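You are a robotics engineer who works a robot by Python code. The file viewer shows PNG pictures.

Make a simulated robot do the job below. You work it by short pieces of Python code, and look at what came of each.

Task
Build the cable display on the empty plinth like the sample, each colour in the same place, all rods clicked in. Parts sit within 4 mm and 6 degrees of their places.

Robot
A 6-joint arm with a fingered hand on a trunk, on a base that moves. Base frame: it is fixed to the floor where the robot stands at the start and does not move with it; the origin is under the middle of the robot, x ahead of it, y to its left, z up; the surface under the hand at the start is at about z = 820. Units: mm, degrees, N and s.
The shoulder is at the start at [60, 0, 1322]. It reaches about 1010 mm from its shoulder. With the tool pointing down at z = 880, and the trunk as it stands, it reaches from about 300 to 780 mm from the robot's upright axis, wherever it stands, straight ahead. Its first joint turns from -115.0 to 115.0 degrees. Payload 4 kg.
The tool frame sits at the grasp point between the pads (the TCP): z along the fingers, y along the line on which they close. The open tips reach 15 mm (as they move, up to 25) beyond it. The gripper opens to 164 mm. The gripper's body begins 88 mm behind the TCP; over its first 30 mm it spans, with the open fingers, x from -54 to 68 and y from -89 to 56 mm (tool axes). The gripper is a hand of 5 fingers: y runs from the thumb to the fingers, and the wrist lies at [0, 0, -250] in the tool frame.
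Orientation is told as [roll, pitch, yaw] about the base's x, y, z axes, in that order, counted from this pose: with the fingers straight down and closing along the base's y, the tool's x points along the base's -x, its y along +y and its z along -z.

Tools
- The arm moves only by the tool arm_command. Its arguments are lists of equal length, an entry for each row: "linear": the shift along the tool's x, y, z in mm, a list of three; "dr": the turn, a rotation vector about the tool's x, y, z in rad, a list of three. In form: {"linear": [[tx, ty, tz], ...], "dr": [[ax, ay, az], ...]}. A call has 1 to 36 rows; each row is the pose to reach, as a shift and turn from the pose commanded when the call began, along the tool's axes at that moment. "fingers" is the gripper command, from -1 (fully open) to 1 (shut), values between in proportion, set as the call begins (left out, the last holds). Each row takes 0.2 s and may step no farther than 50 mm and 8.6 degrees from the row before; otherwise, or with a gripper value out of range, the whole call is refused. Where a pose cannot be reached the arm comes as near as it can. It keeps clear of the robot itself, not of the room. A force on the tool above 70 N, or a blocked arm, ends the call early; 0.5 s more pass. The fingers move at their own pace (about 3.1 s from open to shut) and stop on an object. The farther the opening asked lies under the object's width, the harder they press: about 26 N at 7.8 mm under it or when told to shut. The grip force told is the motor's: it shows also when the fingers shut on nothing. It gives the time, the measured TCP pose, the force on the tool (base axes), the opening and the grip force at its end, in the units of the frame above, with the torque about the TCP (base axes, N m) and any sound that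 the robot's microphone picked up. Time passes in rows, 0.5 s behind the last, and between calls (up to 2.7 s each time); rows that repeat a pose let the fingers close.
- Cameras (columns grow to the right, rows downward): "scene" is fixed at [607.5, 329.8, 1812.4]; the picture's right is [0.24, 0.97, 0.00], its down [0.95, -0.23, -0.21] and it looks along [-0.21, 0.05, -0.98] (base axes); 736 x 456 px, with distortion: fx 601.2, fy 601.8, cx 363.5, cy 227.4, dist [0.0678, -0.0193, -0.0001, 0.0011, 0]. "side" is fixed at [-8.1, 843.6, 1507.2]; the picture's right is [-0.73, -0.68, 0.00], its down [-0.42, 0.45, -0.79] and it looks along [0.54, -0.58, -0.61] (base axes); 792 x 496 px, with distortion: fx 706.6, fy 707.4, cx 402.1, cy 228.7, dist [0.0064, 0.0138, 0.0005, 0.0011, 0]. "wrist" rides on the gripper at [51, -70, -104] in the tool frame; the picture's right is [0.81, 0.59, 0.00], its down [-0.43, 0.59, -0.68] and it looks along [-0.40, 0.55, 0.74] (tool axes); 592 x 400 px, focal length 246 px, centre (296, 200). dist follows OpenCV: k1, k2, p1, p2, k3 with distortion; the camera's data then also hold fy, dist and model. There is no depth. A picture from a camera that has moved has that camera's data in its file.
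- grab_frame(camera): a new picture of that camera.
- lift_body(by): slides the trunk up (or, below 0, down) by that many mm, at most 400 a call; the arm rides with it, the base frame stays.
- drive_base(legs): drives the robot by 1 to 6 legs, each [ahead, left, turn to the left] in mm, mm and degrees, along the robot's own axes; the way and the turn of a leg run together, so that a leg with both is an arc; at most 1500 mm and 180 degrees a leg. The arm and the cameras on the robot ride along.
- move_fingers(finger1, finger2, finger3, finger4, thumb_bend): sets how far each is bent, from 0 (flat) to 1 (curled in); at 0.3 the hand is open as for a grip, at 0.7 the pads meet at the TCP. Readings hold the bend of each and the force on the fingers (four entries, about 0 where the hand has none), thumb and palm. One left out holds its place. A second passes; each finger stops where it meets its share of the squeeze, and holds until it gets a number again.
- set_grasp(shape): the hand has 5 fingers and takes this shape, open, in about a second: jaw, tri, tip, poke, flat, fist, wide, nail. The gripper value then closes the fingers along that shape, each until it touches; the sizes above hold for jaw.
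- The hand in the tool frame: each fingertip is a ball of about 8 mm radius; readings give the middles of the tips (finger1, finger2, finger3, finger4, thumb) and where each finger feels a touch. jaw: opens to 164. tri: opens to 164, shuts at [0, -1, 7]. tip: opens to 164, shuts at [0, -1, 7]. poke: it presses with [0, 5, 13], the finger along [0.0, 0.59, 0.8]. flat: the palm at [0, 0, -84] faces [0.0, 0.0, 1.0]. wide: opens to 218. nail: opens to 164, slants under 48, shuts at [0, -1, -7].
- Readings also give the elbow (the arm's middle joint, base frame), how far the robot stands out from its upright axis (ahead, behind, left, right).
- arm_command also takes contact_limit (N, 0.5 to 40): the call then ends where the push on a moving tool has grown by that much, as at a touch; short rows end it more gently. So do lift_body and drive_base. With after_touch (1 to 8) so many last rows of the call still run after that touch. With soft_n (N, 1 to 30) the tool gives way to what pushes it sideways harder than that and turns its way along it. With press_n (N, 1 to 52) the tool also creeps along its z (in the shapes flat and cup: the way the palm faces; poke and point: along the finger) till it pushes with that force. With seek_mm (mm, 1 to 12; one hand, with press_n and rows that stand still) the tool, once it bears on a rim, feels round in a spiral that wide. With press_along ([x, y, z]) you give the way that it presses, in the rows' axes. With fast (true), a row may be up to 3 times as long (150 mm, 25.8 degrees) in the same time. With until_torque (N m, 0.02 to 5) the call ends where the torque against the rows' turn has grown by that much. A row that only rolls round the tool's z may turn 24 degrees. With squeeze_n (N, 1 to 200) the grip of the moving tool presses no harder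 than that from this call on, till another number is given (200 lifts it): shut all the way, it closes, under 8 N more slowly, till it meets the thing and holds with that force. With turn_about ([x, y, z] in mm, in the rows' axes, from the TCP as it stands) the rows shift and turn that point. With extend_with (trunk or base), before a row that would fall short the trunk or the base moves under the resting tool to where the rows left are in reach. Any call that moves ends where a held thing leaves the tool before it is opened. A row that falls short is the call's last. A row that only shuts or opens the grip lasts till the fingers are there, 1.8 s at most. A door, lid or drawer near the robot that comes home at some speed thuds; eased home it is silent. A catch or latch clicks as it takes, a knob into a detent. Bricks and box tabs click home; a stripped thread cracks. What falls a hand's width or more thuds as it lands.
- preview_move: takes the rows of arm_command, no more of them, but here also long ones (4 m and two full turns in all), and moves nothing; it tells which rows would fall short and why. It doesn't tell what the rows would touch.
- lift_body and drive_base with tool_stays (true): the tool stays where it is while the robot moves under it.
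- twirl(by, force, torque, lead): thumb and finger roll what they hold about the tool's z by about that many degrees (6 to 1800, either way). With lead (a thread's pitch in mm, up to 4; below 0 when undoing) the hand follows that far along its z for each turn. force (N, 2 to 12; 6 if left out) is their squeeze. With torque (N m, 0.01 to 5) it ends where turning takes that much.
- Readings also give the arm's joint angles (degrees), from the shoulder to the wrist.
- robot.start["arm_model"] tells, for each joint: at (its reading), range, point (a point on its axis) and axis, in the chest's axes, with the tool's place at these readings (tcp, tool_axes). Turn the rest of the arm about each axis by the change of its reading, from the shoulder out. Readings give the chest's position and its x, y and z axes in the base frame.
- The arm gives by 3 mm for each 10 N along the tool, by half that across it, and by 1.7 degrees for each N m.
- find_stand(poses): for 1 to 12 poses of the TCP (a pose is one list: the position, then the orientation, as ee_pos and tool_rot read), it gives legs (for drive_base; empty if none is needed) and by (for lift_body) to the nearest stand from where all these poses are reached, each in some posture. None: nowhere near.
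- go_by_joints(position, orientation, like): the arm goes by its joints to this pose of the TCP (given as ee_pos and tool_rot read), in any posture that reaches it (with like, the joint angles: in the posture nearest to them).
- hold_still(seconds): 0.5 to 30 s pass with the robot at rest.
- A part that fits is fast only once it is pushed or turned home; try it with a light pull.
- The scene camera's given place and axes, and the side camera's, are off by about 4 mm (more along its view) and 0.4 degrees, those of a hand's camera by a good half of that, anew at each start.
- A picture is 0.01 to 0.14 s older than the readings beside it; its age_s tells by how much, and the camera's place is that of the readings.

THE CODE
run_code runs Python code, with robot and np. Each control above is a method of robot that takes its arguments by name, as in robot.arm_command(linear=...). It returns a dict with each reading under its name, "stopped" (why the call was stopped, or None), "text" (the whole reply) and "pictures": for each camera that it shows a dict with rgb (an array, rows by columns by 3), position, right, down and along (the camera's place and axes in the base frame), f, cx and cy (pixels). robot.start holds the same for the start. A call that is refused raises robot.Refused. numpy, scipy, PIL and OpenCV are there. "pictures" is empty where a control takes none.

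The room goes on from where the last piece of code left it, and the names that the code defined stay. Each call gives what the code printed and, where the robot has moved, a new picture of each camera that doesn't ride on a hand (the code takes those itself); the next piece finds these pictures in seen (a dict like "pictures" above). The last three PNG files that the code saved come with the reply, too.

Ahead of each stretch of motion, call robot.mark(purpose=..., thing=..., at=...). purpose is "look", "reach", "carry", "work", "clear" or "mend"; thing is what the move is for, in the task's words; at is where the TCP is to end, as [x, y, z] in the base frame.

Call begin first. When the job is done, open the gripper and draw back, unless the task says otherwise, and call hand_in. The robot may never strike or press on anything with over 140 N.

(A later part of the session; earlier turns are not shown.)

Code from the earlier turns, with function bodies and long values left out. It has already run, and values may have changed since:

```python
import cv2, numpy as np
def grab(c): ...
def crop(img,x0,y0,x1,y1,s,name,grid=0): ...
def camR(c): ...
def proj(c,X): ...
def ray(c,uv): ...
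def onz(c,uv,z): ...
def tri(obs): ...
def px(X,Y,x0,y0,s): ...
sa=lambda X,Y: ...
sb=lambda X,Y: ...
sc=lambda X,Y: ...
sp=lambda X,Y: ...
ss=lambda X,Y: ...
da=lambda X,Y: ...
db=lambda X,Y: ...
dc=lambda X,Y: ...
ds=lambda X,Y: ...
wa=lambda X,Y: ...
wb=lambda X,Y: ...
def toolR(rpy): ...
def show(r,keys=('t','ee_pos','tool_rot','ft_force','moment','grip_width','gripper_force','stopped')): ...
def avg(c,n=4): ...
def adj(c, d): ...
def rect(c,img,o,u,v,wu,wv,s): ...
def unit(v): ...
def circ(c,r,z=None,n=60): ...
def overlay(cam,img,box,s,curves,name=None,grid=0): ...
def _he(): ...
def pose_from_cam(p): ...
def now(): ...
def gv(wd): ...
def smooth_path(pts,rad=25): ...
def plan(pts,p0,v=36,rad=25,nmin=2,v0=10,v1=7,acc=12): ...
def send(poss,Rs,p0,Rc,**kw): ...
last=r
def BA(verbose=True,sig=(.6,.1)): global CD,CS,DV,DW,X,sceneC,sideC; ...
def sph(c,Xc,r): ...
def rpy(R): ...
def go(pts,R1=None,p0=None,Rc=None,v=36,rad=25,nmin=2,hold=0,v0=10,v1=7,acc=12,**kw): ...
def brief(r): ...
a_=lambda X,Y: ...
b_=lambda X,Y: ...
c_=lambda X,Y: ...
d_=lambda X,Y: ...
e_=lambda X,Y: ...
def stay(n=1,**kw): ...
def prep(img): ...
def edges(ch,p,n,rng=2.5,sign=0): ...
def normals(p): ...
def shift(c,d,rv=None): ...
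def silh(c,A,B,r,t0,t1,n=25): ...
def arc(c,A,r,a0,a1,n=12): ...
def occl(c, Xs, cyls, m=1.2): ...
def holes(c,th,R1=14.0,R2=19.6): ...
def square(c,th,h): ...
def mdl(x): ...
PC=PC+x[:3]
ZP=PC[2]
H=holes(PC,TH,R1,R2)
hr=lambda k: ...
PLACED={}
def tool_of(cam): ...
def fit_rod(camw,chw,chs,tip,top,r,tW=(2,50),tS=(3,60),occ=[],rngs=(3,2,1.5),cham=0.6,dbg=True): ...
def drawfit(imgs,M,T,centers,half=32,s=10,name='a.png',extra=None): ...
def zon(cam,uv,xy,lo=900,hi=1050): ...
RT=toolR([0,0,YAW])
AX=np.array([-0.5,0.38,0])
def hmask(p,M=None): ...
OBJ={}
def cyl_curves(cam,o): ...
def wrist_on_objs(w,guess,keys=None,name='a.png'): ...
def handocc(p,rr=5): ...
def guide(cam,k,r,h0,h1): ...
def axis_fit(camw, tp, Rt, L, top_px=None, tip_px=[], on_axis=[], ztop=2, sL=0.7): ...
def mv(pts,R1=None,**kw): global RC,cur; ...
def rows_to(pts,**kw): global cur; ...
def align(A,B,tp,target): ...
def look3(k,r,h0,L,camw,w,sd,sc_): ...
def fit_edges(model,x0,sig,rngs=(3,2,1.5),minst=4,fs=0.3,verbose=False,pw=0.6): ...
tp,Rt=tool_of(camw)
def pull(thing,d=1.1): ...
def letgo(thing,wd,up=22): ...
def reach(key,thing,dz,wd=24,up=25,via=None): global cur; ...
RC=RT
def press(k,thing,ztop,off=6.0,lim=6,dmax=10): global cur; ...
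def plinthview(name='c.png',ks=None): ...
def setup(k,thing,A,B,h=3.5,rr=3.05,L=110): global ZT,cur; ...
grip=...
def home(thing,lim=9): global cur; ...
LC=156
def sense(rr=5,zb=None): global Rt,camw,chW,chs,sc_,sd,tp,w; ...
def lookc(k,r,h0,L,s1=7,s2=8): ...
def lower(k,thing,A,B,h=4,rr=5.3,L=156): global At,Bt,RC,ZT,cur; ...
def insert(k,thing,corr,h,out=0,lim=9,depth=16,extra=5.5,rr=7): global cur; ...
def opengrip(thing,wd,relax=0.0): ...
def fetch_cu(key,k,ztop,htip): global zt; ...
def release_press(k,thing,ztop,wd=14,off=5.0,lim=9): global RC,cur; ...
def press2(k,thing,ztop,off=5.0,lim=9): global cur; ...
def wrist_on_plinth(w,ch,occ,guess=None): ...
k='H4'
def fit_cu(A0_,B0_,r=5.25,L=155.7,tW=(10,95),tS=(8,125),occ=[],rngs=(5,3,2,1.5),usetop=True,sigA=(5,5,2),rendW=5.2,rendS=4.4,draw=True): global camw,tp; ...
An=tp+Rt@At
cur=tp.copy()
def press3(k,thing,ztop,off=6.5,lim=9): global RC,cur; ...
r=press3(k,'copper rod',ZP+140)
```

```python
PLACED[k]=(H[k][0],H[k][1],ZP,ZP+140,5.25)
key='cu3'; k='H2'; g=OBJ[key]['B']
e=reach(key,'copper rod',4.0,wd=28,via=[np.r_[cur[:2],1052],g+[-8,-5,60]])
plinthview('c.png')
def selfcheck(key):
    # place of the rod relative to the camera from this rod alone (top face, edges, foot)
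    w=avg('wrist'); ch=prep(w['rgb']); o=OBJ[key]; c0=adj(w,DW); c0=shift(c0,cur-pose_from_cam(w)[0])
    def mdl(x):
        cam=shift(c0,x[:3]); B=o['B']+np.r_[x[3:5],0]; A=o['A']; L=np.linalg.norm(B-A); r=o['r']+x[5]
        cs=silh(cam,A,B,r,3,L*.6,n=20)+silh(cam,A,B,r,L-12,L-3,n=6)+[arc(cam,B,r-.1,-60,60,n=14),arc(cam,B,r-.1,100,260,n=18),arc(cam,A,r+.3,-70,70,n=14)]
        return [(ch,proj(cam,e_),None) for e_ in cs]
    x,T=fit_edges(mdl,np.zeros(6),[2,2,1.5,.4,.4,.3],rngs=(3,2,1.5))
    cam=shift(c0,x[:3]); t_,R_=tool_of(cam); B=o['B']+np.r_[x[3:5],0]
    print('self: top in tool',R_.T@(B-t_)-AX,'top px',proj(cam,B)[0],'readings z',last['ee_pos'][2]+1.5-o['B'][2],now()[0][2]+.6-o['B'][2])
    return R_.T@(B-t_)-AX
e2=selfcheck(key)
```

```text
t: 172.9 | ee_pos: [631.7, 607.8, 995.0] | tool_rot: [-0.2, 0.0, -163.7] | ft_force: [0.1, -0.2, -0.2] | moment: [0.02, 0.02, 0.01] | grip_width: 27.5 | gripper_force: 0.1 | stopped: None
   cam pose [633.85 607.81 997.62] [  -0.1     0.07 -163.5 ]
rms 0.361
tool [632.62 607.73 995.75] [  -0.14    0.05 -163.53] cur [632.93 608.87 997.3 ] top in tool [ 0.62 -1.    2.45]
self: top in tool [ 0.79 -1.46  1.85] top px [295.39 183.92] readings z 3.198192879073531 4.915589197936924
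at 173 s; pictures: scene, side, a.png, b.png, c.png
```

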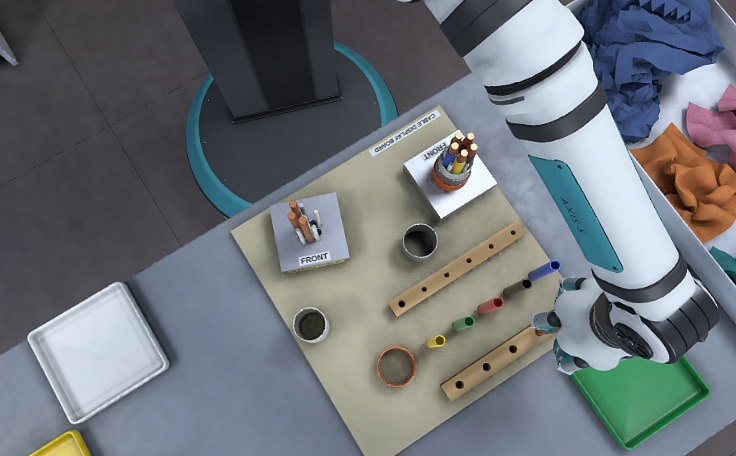

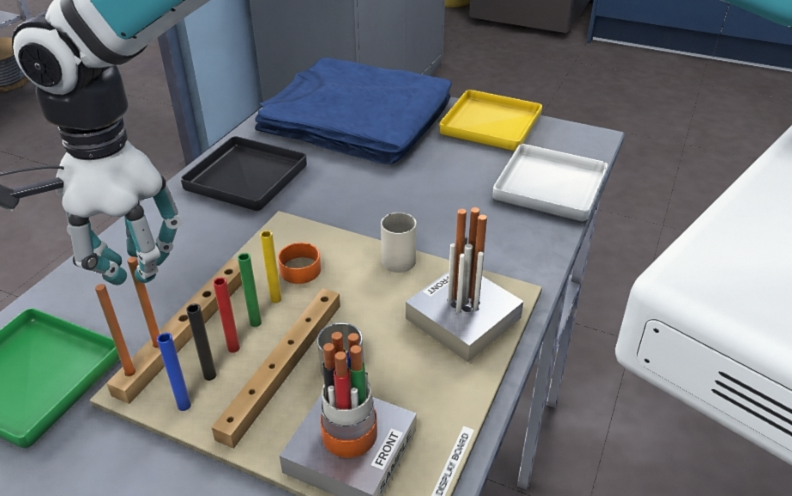

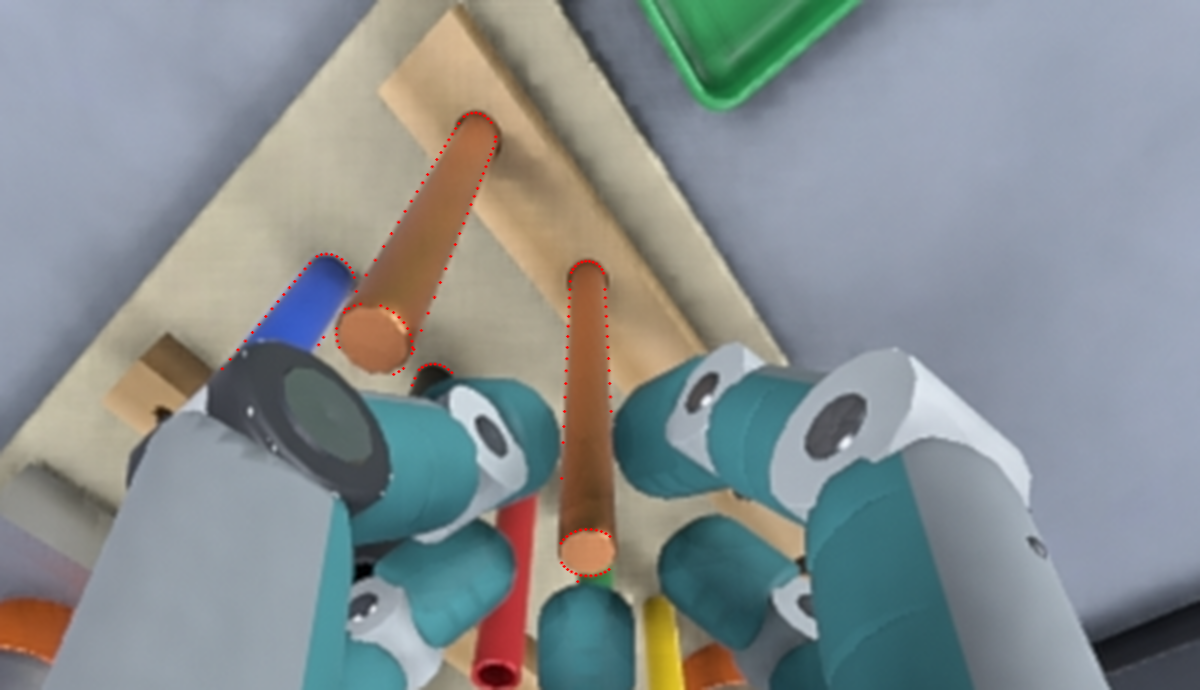

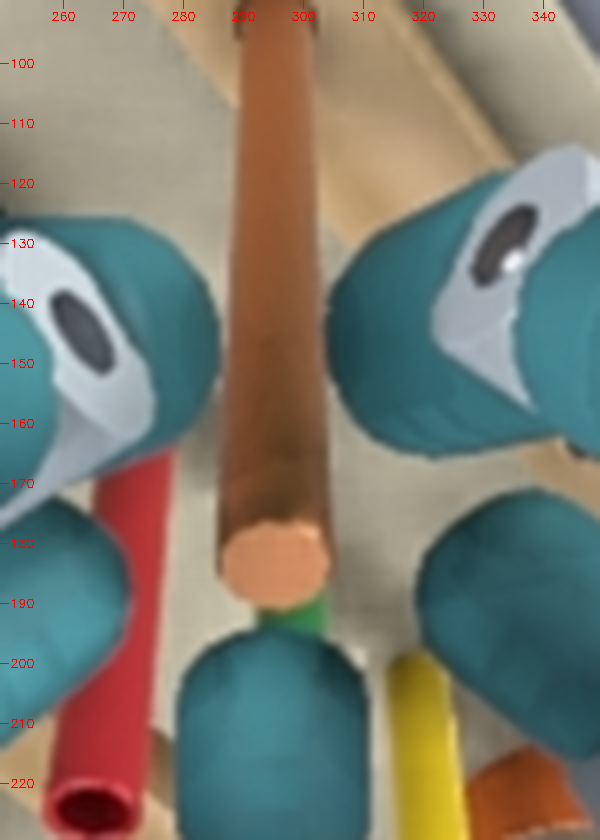

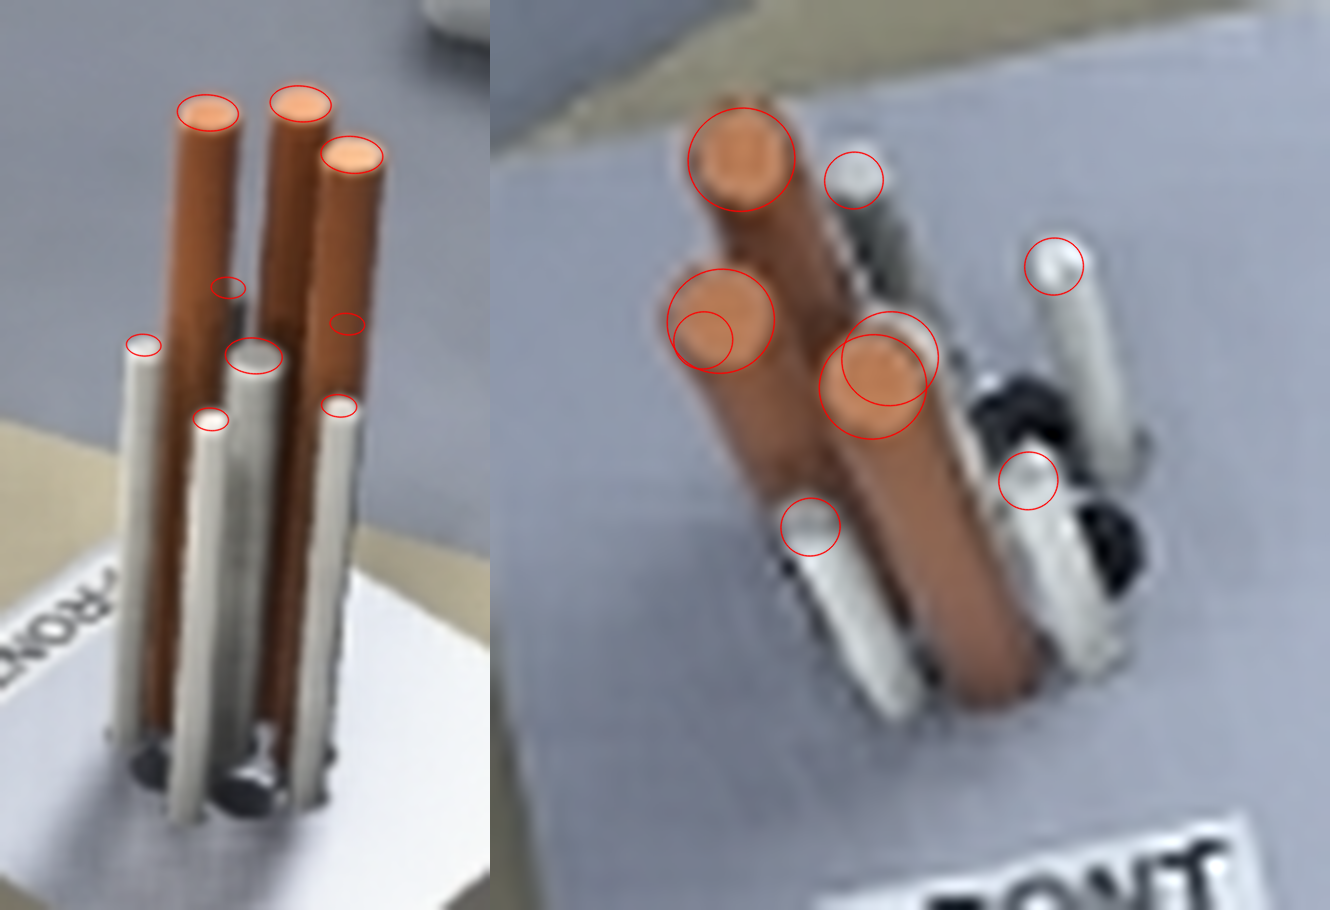

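```python
em=np.array([0.7,-1.2,2.3])
r=grip('copper rod',em,3.9,1,200)
crop(avg('wrist')['rgb'],265,150,325,215,12,'a.png',5);
```

```text
GRIP 6.7 26.3 [24.6, 24.3, 25.3, 24.9, 23.7, 0.0] [[10.0, -2.5, 6.2], [6.2, 7.8, 6.4], [-6.1, 8.2, 5.4], [-9.4, -3.1, 5.7], [-0.2, -10.5, 4.3]] [0.5, 0.2, -0.6] [[4.9, -1.8, 6.3], [2.7, 5.9, 5.9], [-2.6, 4.3, 5.9], [-5.5, -2.5, 7.2], [0.0, -5.6, 5.1]]
at 175 s; pictures: scene, side, a.png
```

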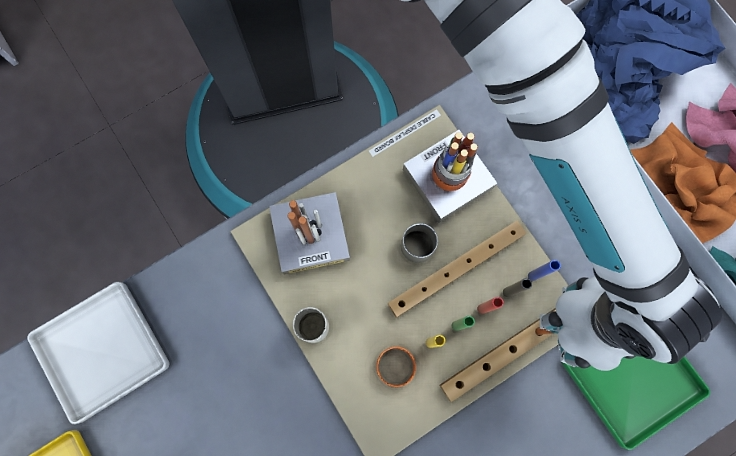

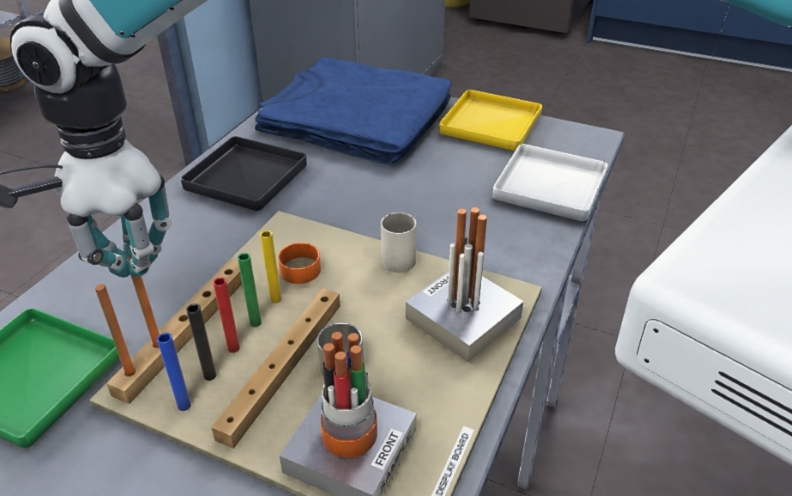

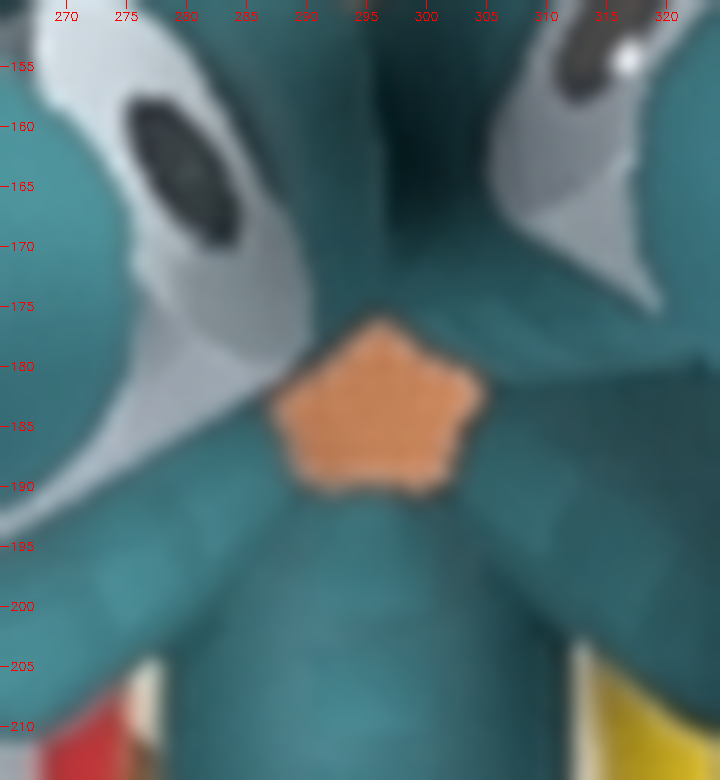

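```python
def carry_cu(key,k,zt,htip=150):
    hov=np.r_[H[k][:2],ZP+htip+LC+zt]-RT@AX
    robot.mark(purpose='carry',thing='copper rod',at=hov.round(1).tolist())
    d=unit(np.r_[cur[:2]-hov[:2],0])
    r=mv([np.r_[cur[:2],max(1135,hov[2]-25)],hov+d*60+[0,0,10],hov],rad=[45,30],v=42,v0=7,v1=6,acc=8); brief(r); print(r['fingertips'],r['finger forces'])
    OBJ.pop(key); sense(8,ZP+htip); lookc(k,5.3,htip,LC)
    B0=tp+Rt@(AX+[0,0,zt]); return fit_cu(B0-[0,0,155.7],B0,occ=list(PLACED.values()),usetop=False,rngs=(6,4,2.5,1.5))
A,B=carry_cu(key,k,3.5)
```

```text
t: 179.9 | ee_pos: [381.9, 304.8, 1175.6] | tool_rot: [-0.2, 0.0, -163.7] | ft_force: [0.0, 0.0, -1.5] | moment: [0.0, -0.02, 0.02] | grip_width: 6.8 | gripper_force: 26.2 | stopped: None
   touch : [[4.7, -1.7, 5.9], [2.9, 5.0, 5.7], [-2.4, 5.6, 5.5], [-4.7, -2.2, 5.8], [0.1, -4.9, 4.7]]
   cam pose [ 383.19  303.52 1176.23] [  -0.04    0.03 -163.59]
[[10.0, -2.5, 6.2], [6.2, 7.8, 6.4], [-6.1, 8.2, 5.4], [-9.4, -3.1, 5.7], [-0.2, -10.5, 4.3]] [24.8, 24.4, 25.6, 25.0, 23.5, 0.2]
tool [ 384.37  302.83 1176.54] [  -0.04    0.05 -163.57] cur [ 383.9   303.96 1176.15]
rms 0.097
cam shift [-0.03 -0.49  0.1 ]
tip-hole [ -0.72   0.12 150.95] top-hole [  0.71  -0.35 306.65] r 5.28 L 155.71 tip in tool [ -1.27  -1.5  159.04] top in tool [ 0.11 -0.75  3.34]
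at 180 s; pictures: scene, side, a.png, b.png, c.png
```

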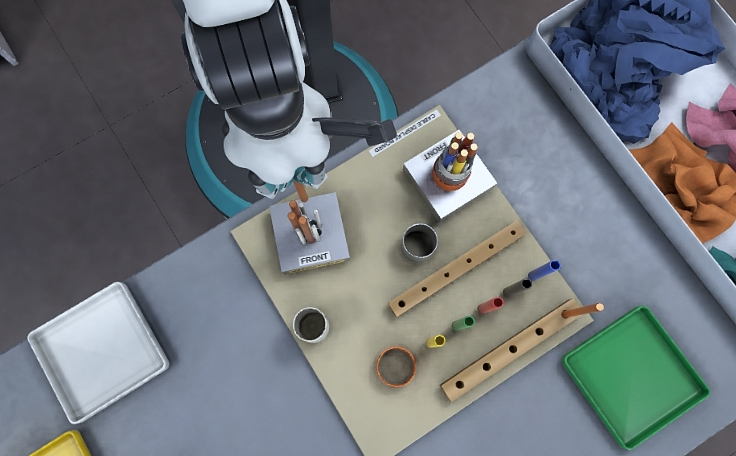

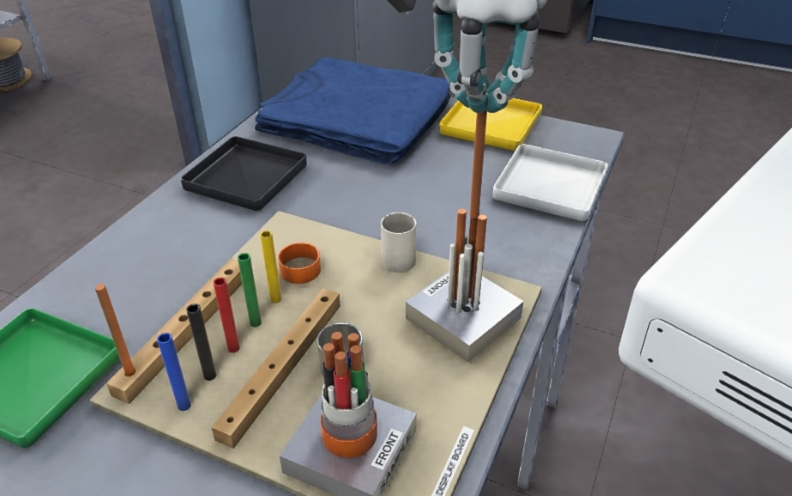

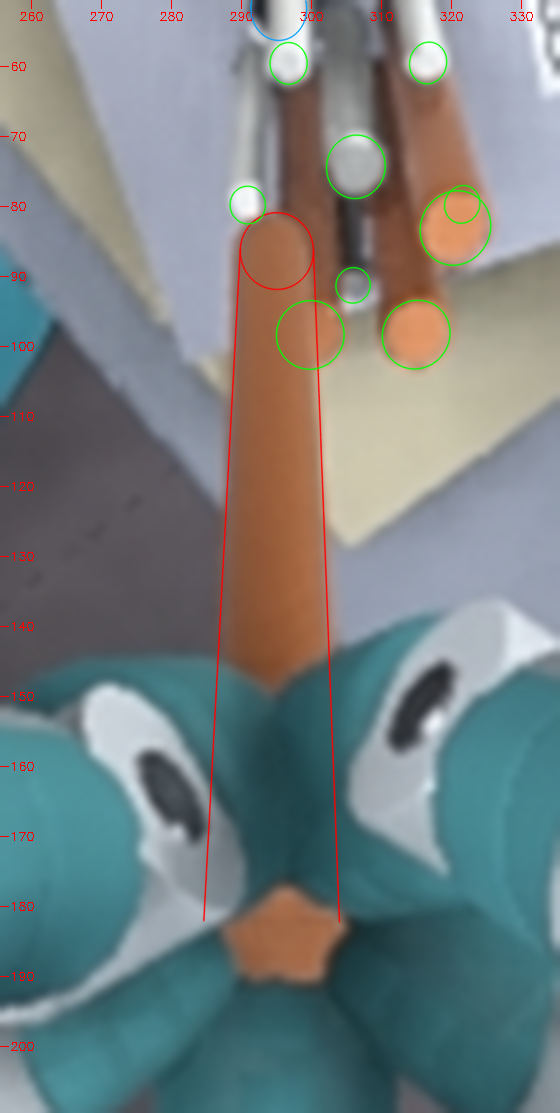

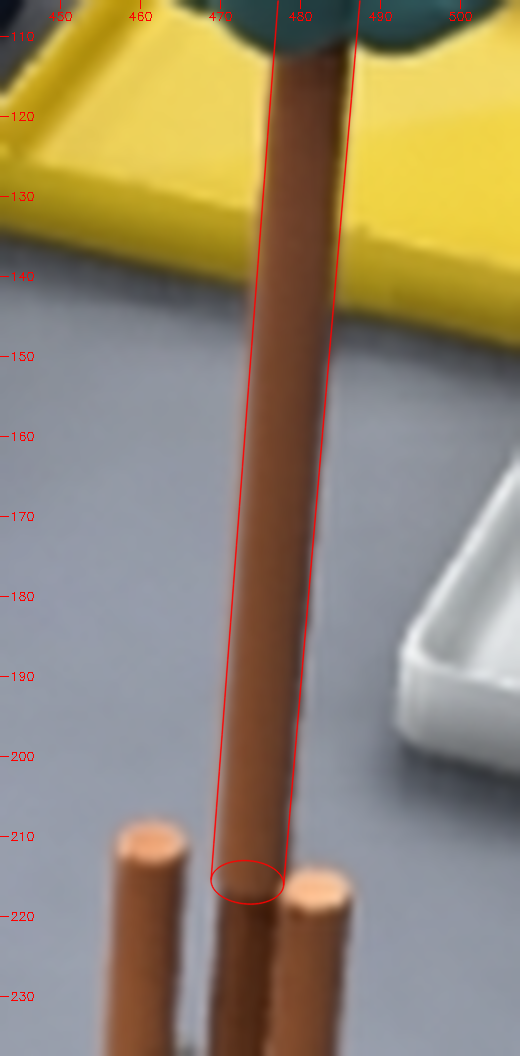

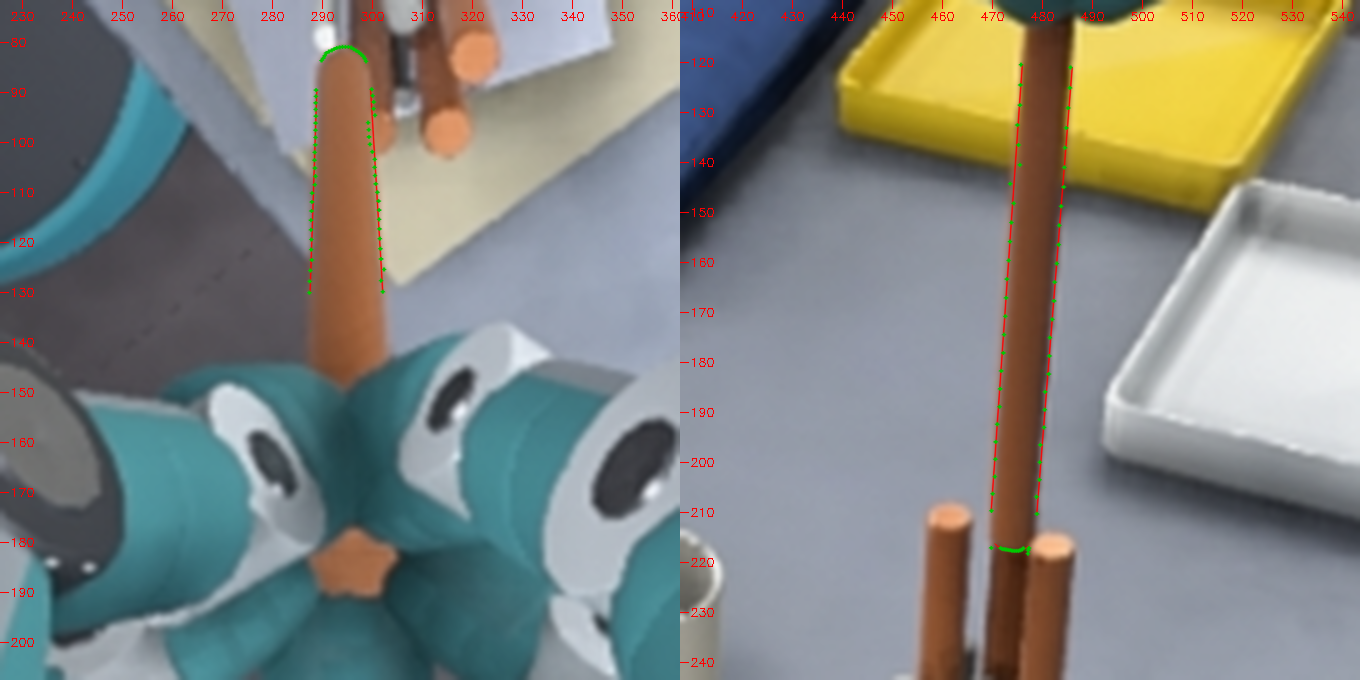

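```python
An,Bn=lower(k,'copper rod',A,B,h=3.5)
if np.hypot(*(An-H[k])[:2])<2:
    r=insert(k,'copper rod',-(An-H[k])[:2],An[2]-ZP,out=0,lim=3.5,depth=8,extra=3)
    An=tp+Rt@At; print('tip-hole',An-H[k]); lookc(k,5.3,0,An[2]+156-ZP)
```

```text
move [  -0.74    0.36 -147.44] 159.04994367778352 turn 0.5551190533077964
t: 182.4 | ee_pos: [382.0, 306.0, 1028.2] | tool_rot: [0.1, 0.3, -163.7] | ft_force: [0.3, -0.1, -2.1] | moment: [-0.01, -0.02, 0.03] | grip_width: 6.8 | gripper_force: 26.0 | stopped: None
   touch : [[5.3, -2.5, 6.3], [3.1, 5.0, 6.1], [-3.2, 5.2, 5.7], [-5.1, -1.7, 6.3], [-0.5, -4.9, 4.8]]
   cam pose [ 382.87  303.2  1027.84] [   0.32    0.39 -163.6 ]
tool [ 383.55  304.82 1028.85] [   0.31    0.4  -163.6 ] cur [ 383.6   302.71 1029.2 ]
predicted tip-hole [-0.32  1.95  3.15] top-hole [ -0.05   2.11 158.85]
STOPPED stopped in row 6: the force on the tool changed by as much as was asked; the commanded pose now lies on the row's line, as far along as the tool got
t: 184.2 | ee_pos: [381.5, 303.9, 1019.2] | tool_rot: [0.1, 0.3, -163.7] | ft_force: [-0.2, 0.2, -1.2] | moment: [-0.02, 0.0, -0.01] | grip_width: 7.2 | gripper_force: 26.2 | stopped: stopped in row 6: the force on the tool changed by as much as was asked; the commanded pose now lies on the row's line, as far along as the tool got
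   touch : [[5.6, -2.1, 5.6], [3.1, 4.9, 5.5], [-2.9, 4.4, 5.6], [-4.9, -1.9, 5.8], [-0.4, -4.5, 4.5]]
   stopped in row 6 : the force on the tool changed by as much as was asked; the commanded pose now lies on the row's line, as far along as the tool got
   cam pose [ 383.3   303.08 1020.5 ] [   0.2     0.4  -163.56]
[25.6, 24.4, 25.8, 25.0, 23.6, 0.1]
tool [ 383.94  302.92 1021.69] [   0.2     0.4  -163.55] cur [ 383.87  302.88 1020.58]
went down 7.157243877185351 of 11.14734139755808
tip-hole [-0.01  0.33 -4.01]
at 184 s; pictures: scene, side, a.png, b.png
```

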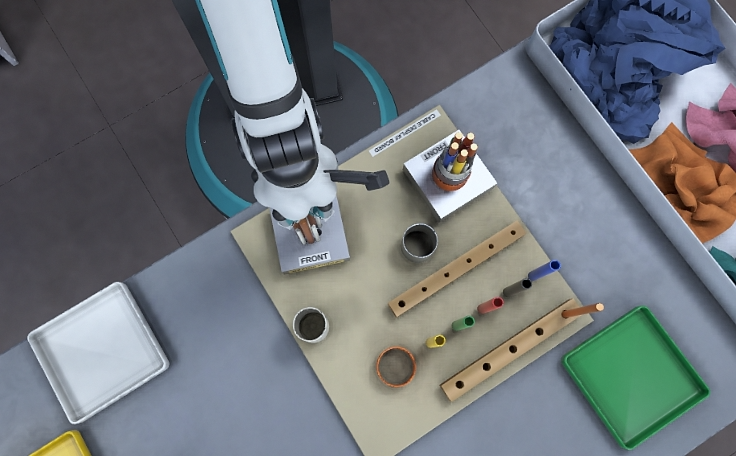

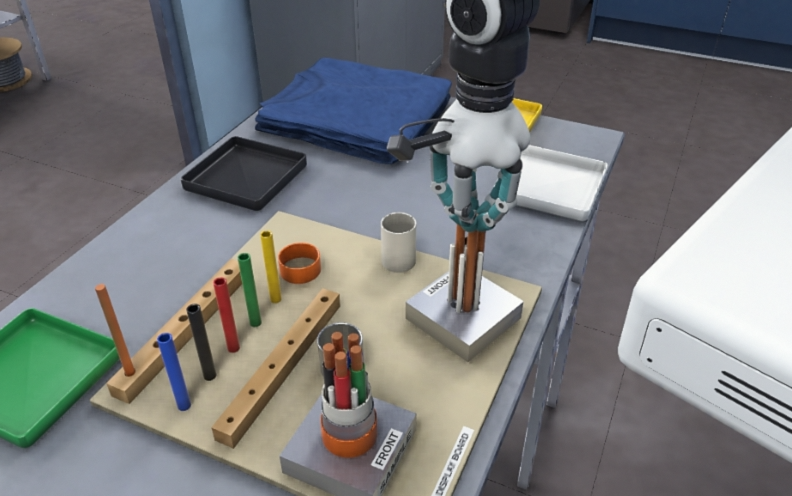

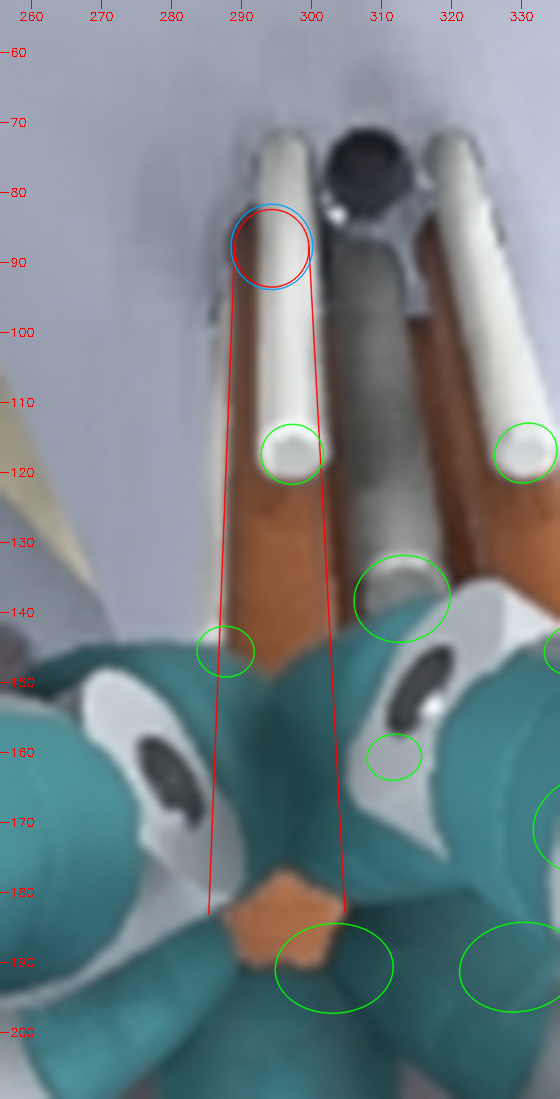

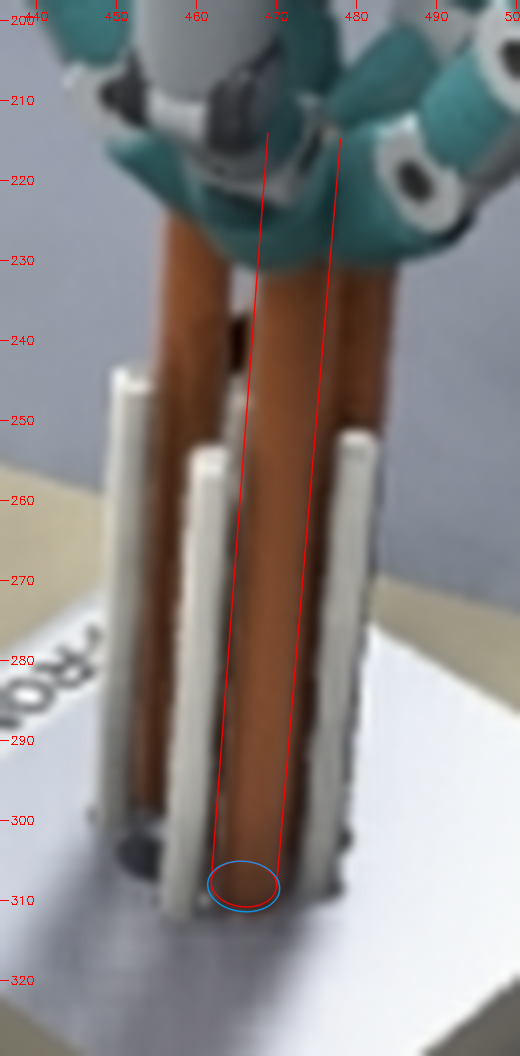

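```python
print(k,cur,tp)
robot.mark(purpose='work',thing='copper rod',at=[float(v) for v in cur])
r=rows_to([cur+[0,0,0.4]]*2,fingers=gv(13.5))
print(r.get('heard'))
sense(7); cur=tp.copy(); lookc(k,5.3,0,140)
print(cur)
```

```text
H2 [ 383.94  302.92 1021.69] [ 383.94  302.92 1021.69]
None
tool [ 383.82  303.15 1022.28] [   0.25    0.42 -163.54] cur [ 383.94  302.92 1022.09]
[ 383.82  303.15 1022.28]
at 186 s; pictures: scene, side, a.png, b.png
```

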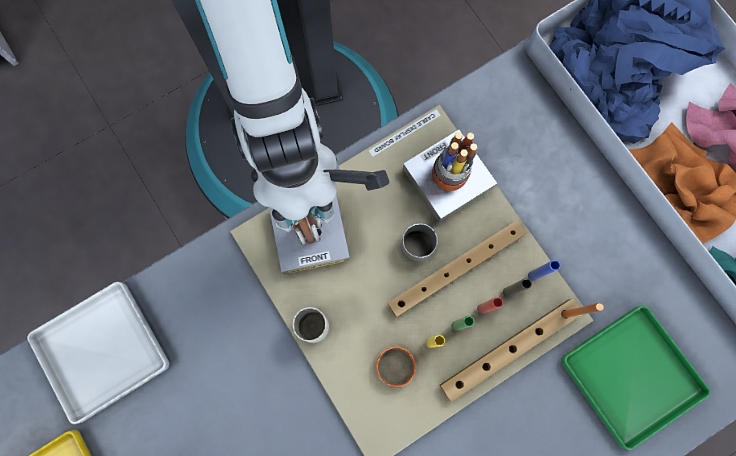

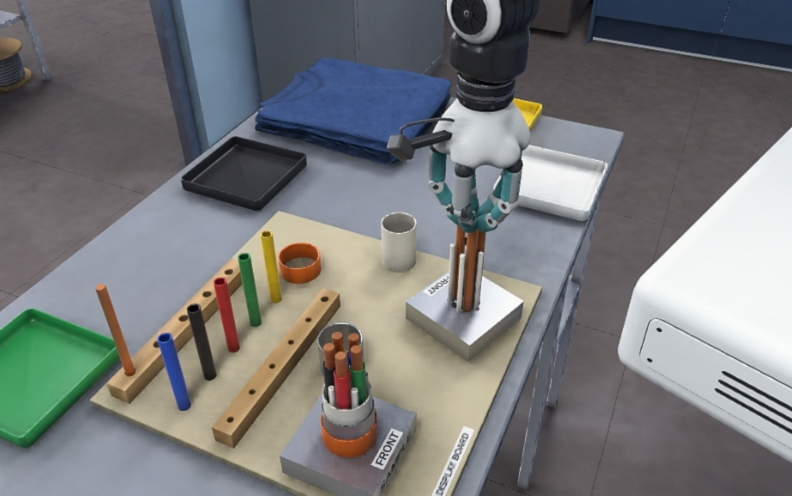

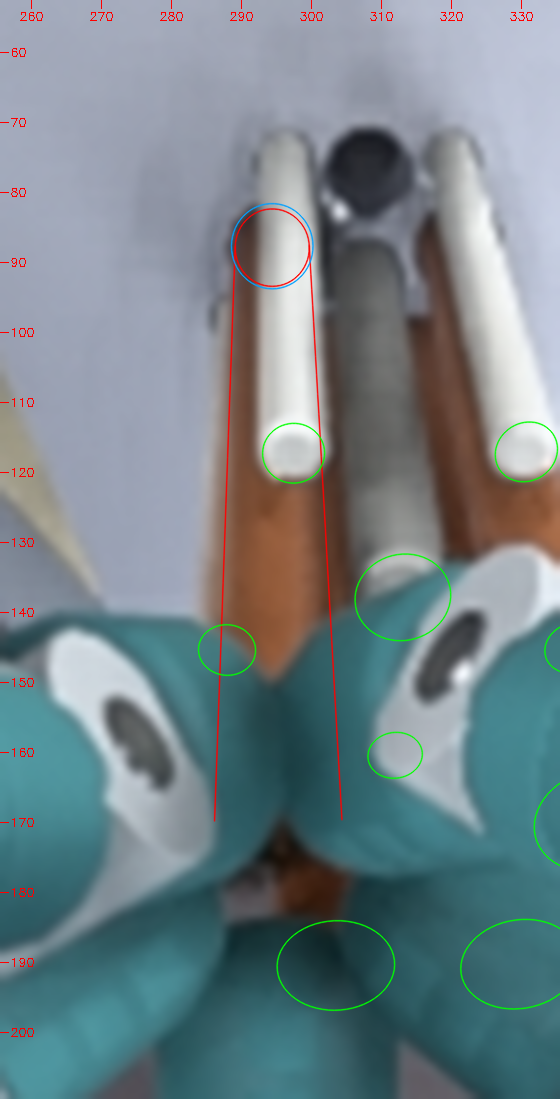

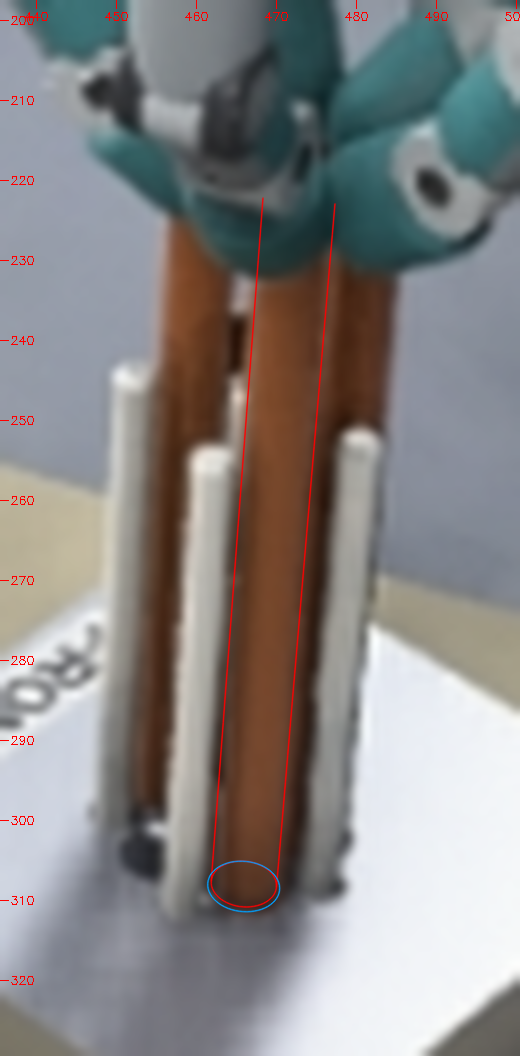

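```python
r=press3(k,'copper rod',ZP+140)
print(r.get('heard'),cur)
import inspect
```

```text
t: 188.0 | ee_pos: [378.1, 307.6, 1023.5] | tool_rot: [0.0, -0.1, -163.7] | ft_force: [-0.1, -0.6, 1.0] | moment: [-0.02, -0.03, 0.0] | grip_width: 0.1 | gripper_force: 4.9 | stopped: stopped in row 7: the force on the tool changed by as much as was asked; the commanded pose now lies on the row's line, as far along as the tool got
   heard : snap
   stopped in row 7 : the force on the tool changed by as much as was asked; the commanded pose now lies on the row's line, as far along as the tool got
   cam pose [ 378.46  308.32 1023.81] [   0.08   -0.12 -163.54]
[[7.3, -1.2, 9.9], [5.2, 9.2, 8.9], [-4.0, 6.2, 10.9], [-6.8, -1.9, 11.8], [0.8, -9.2, 9.2]]
tool [ 379.96  307.42 1024.81] [   0.06   -0.13 -163.53] cur [ 378.74  307.91 1023.81]
tool over seated top 18.160164189440025
snap [ 379.96  307.42 1024.81]
at 189 s; pictures: scene, side, a.png, b.png
```

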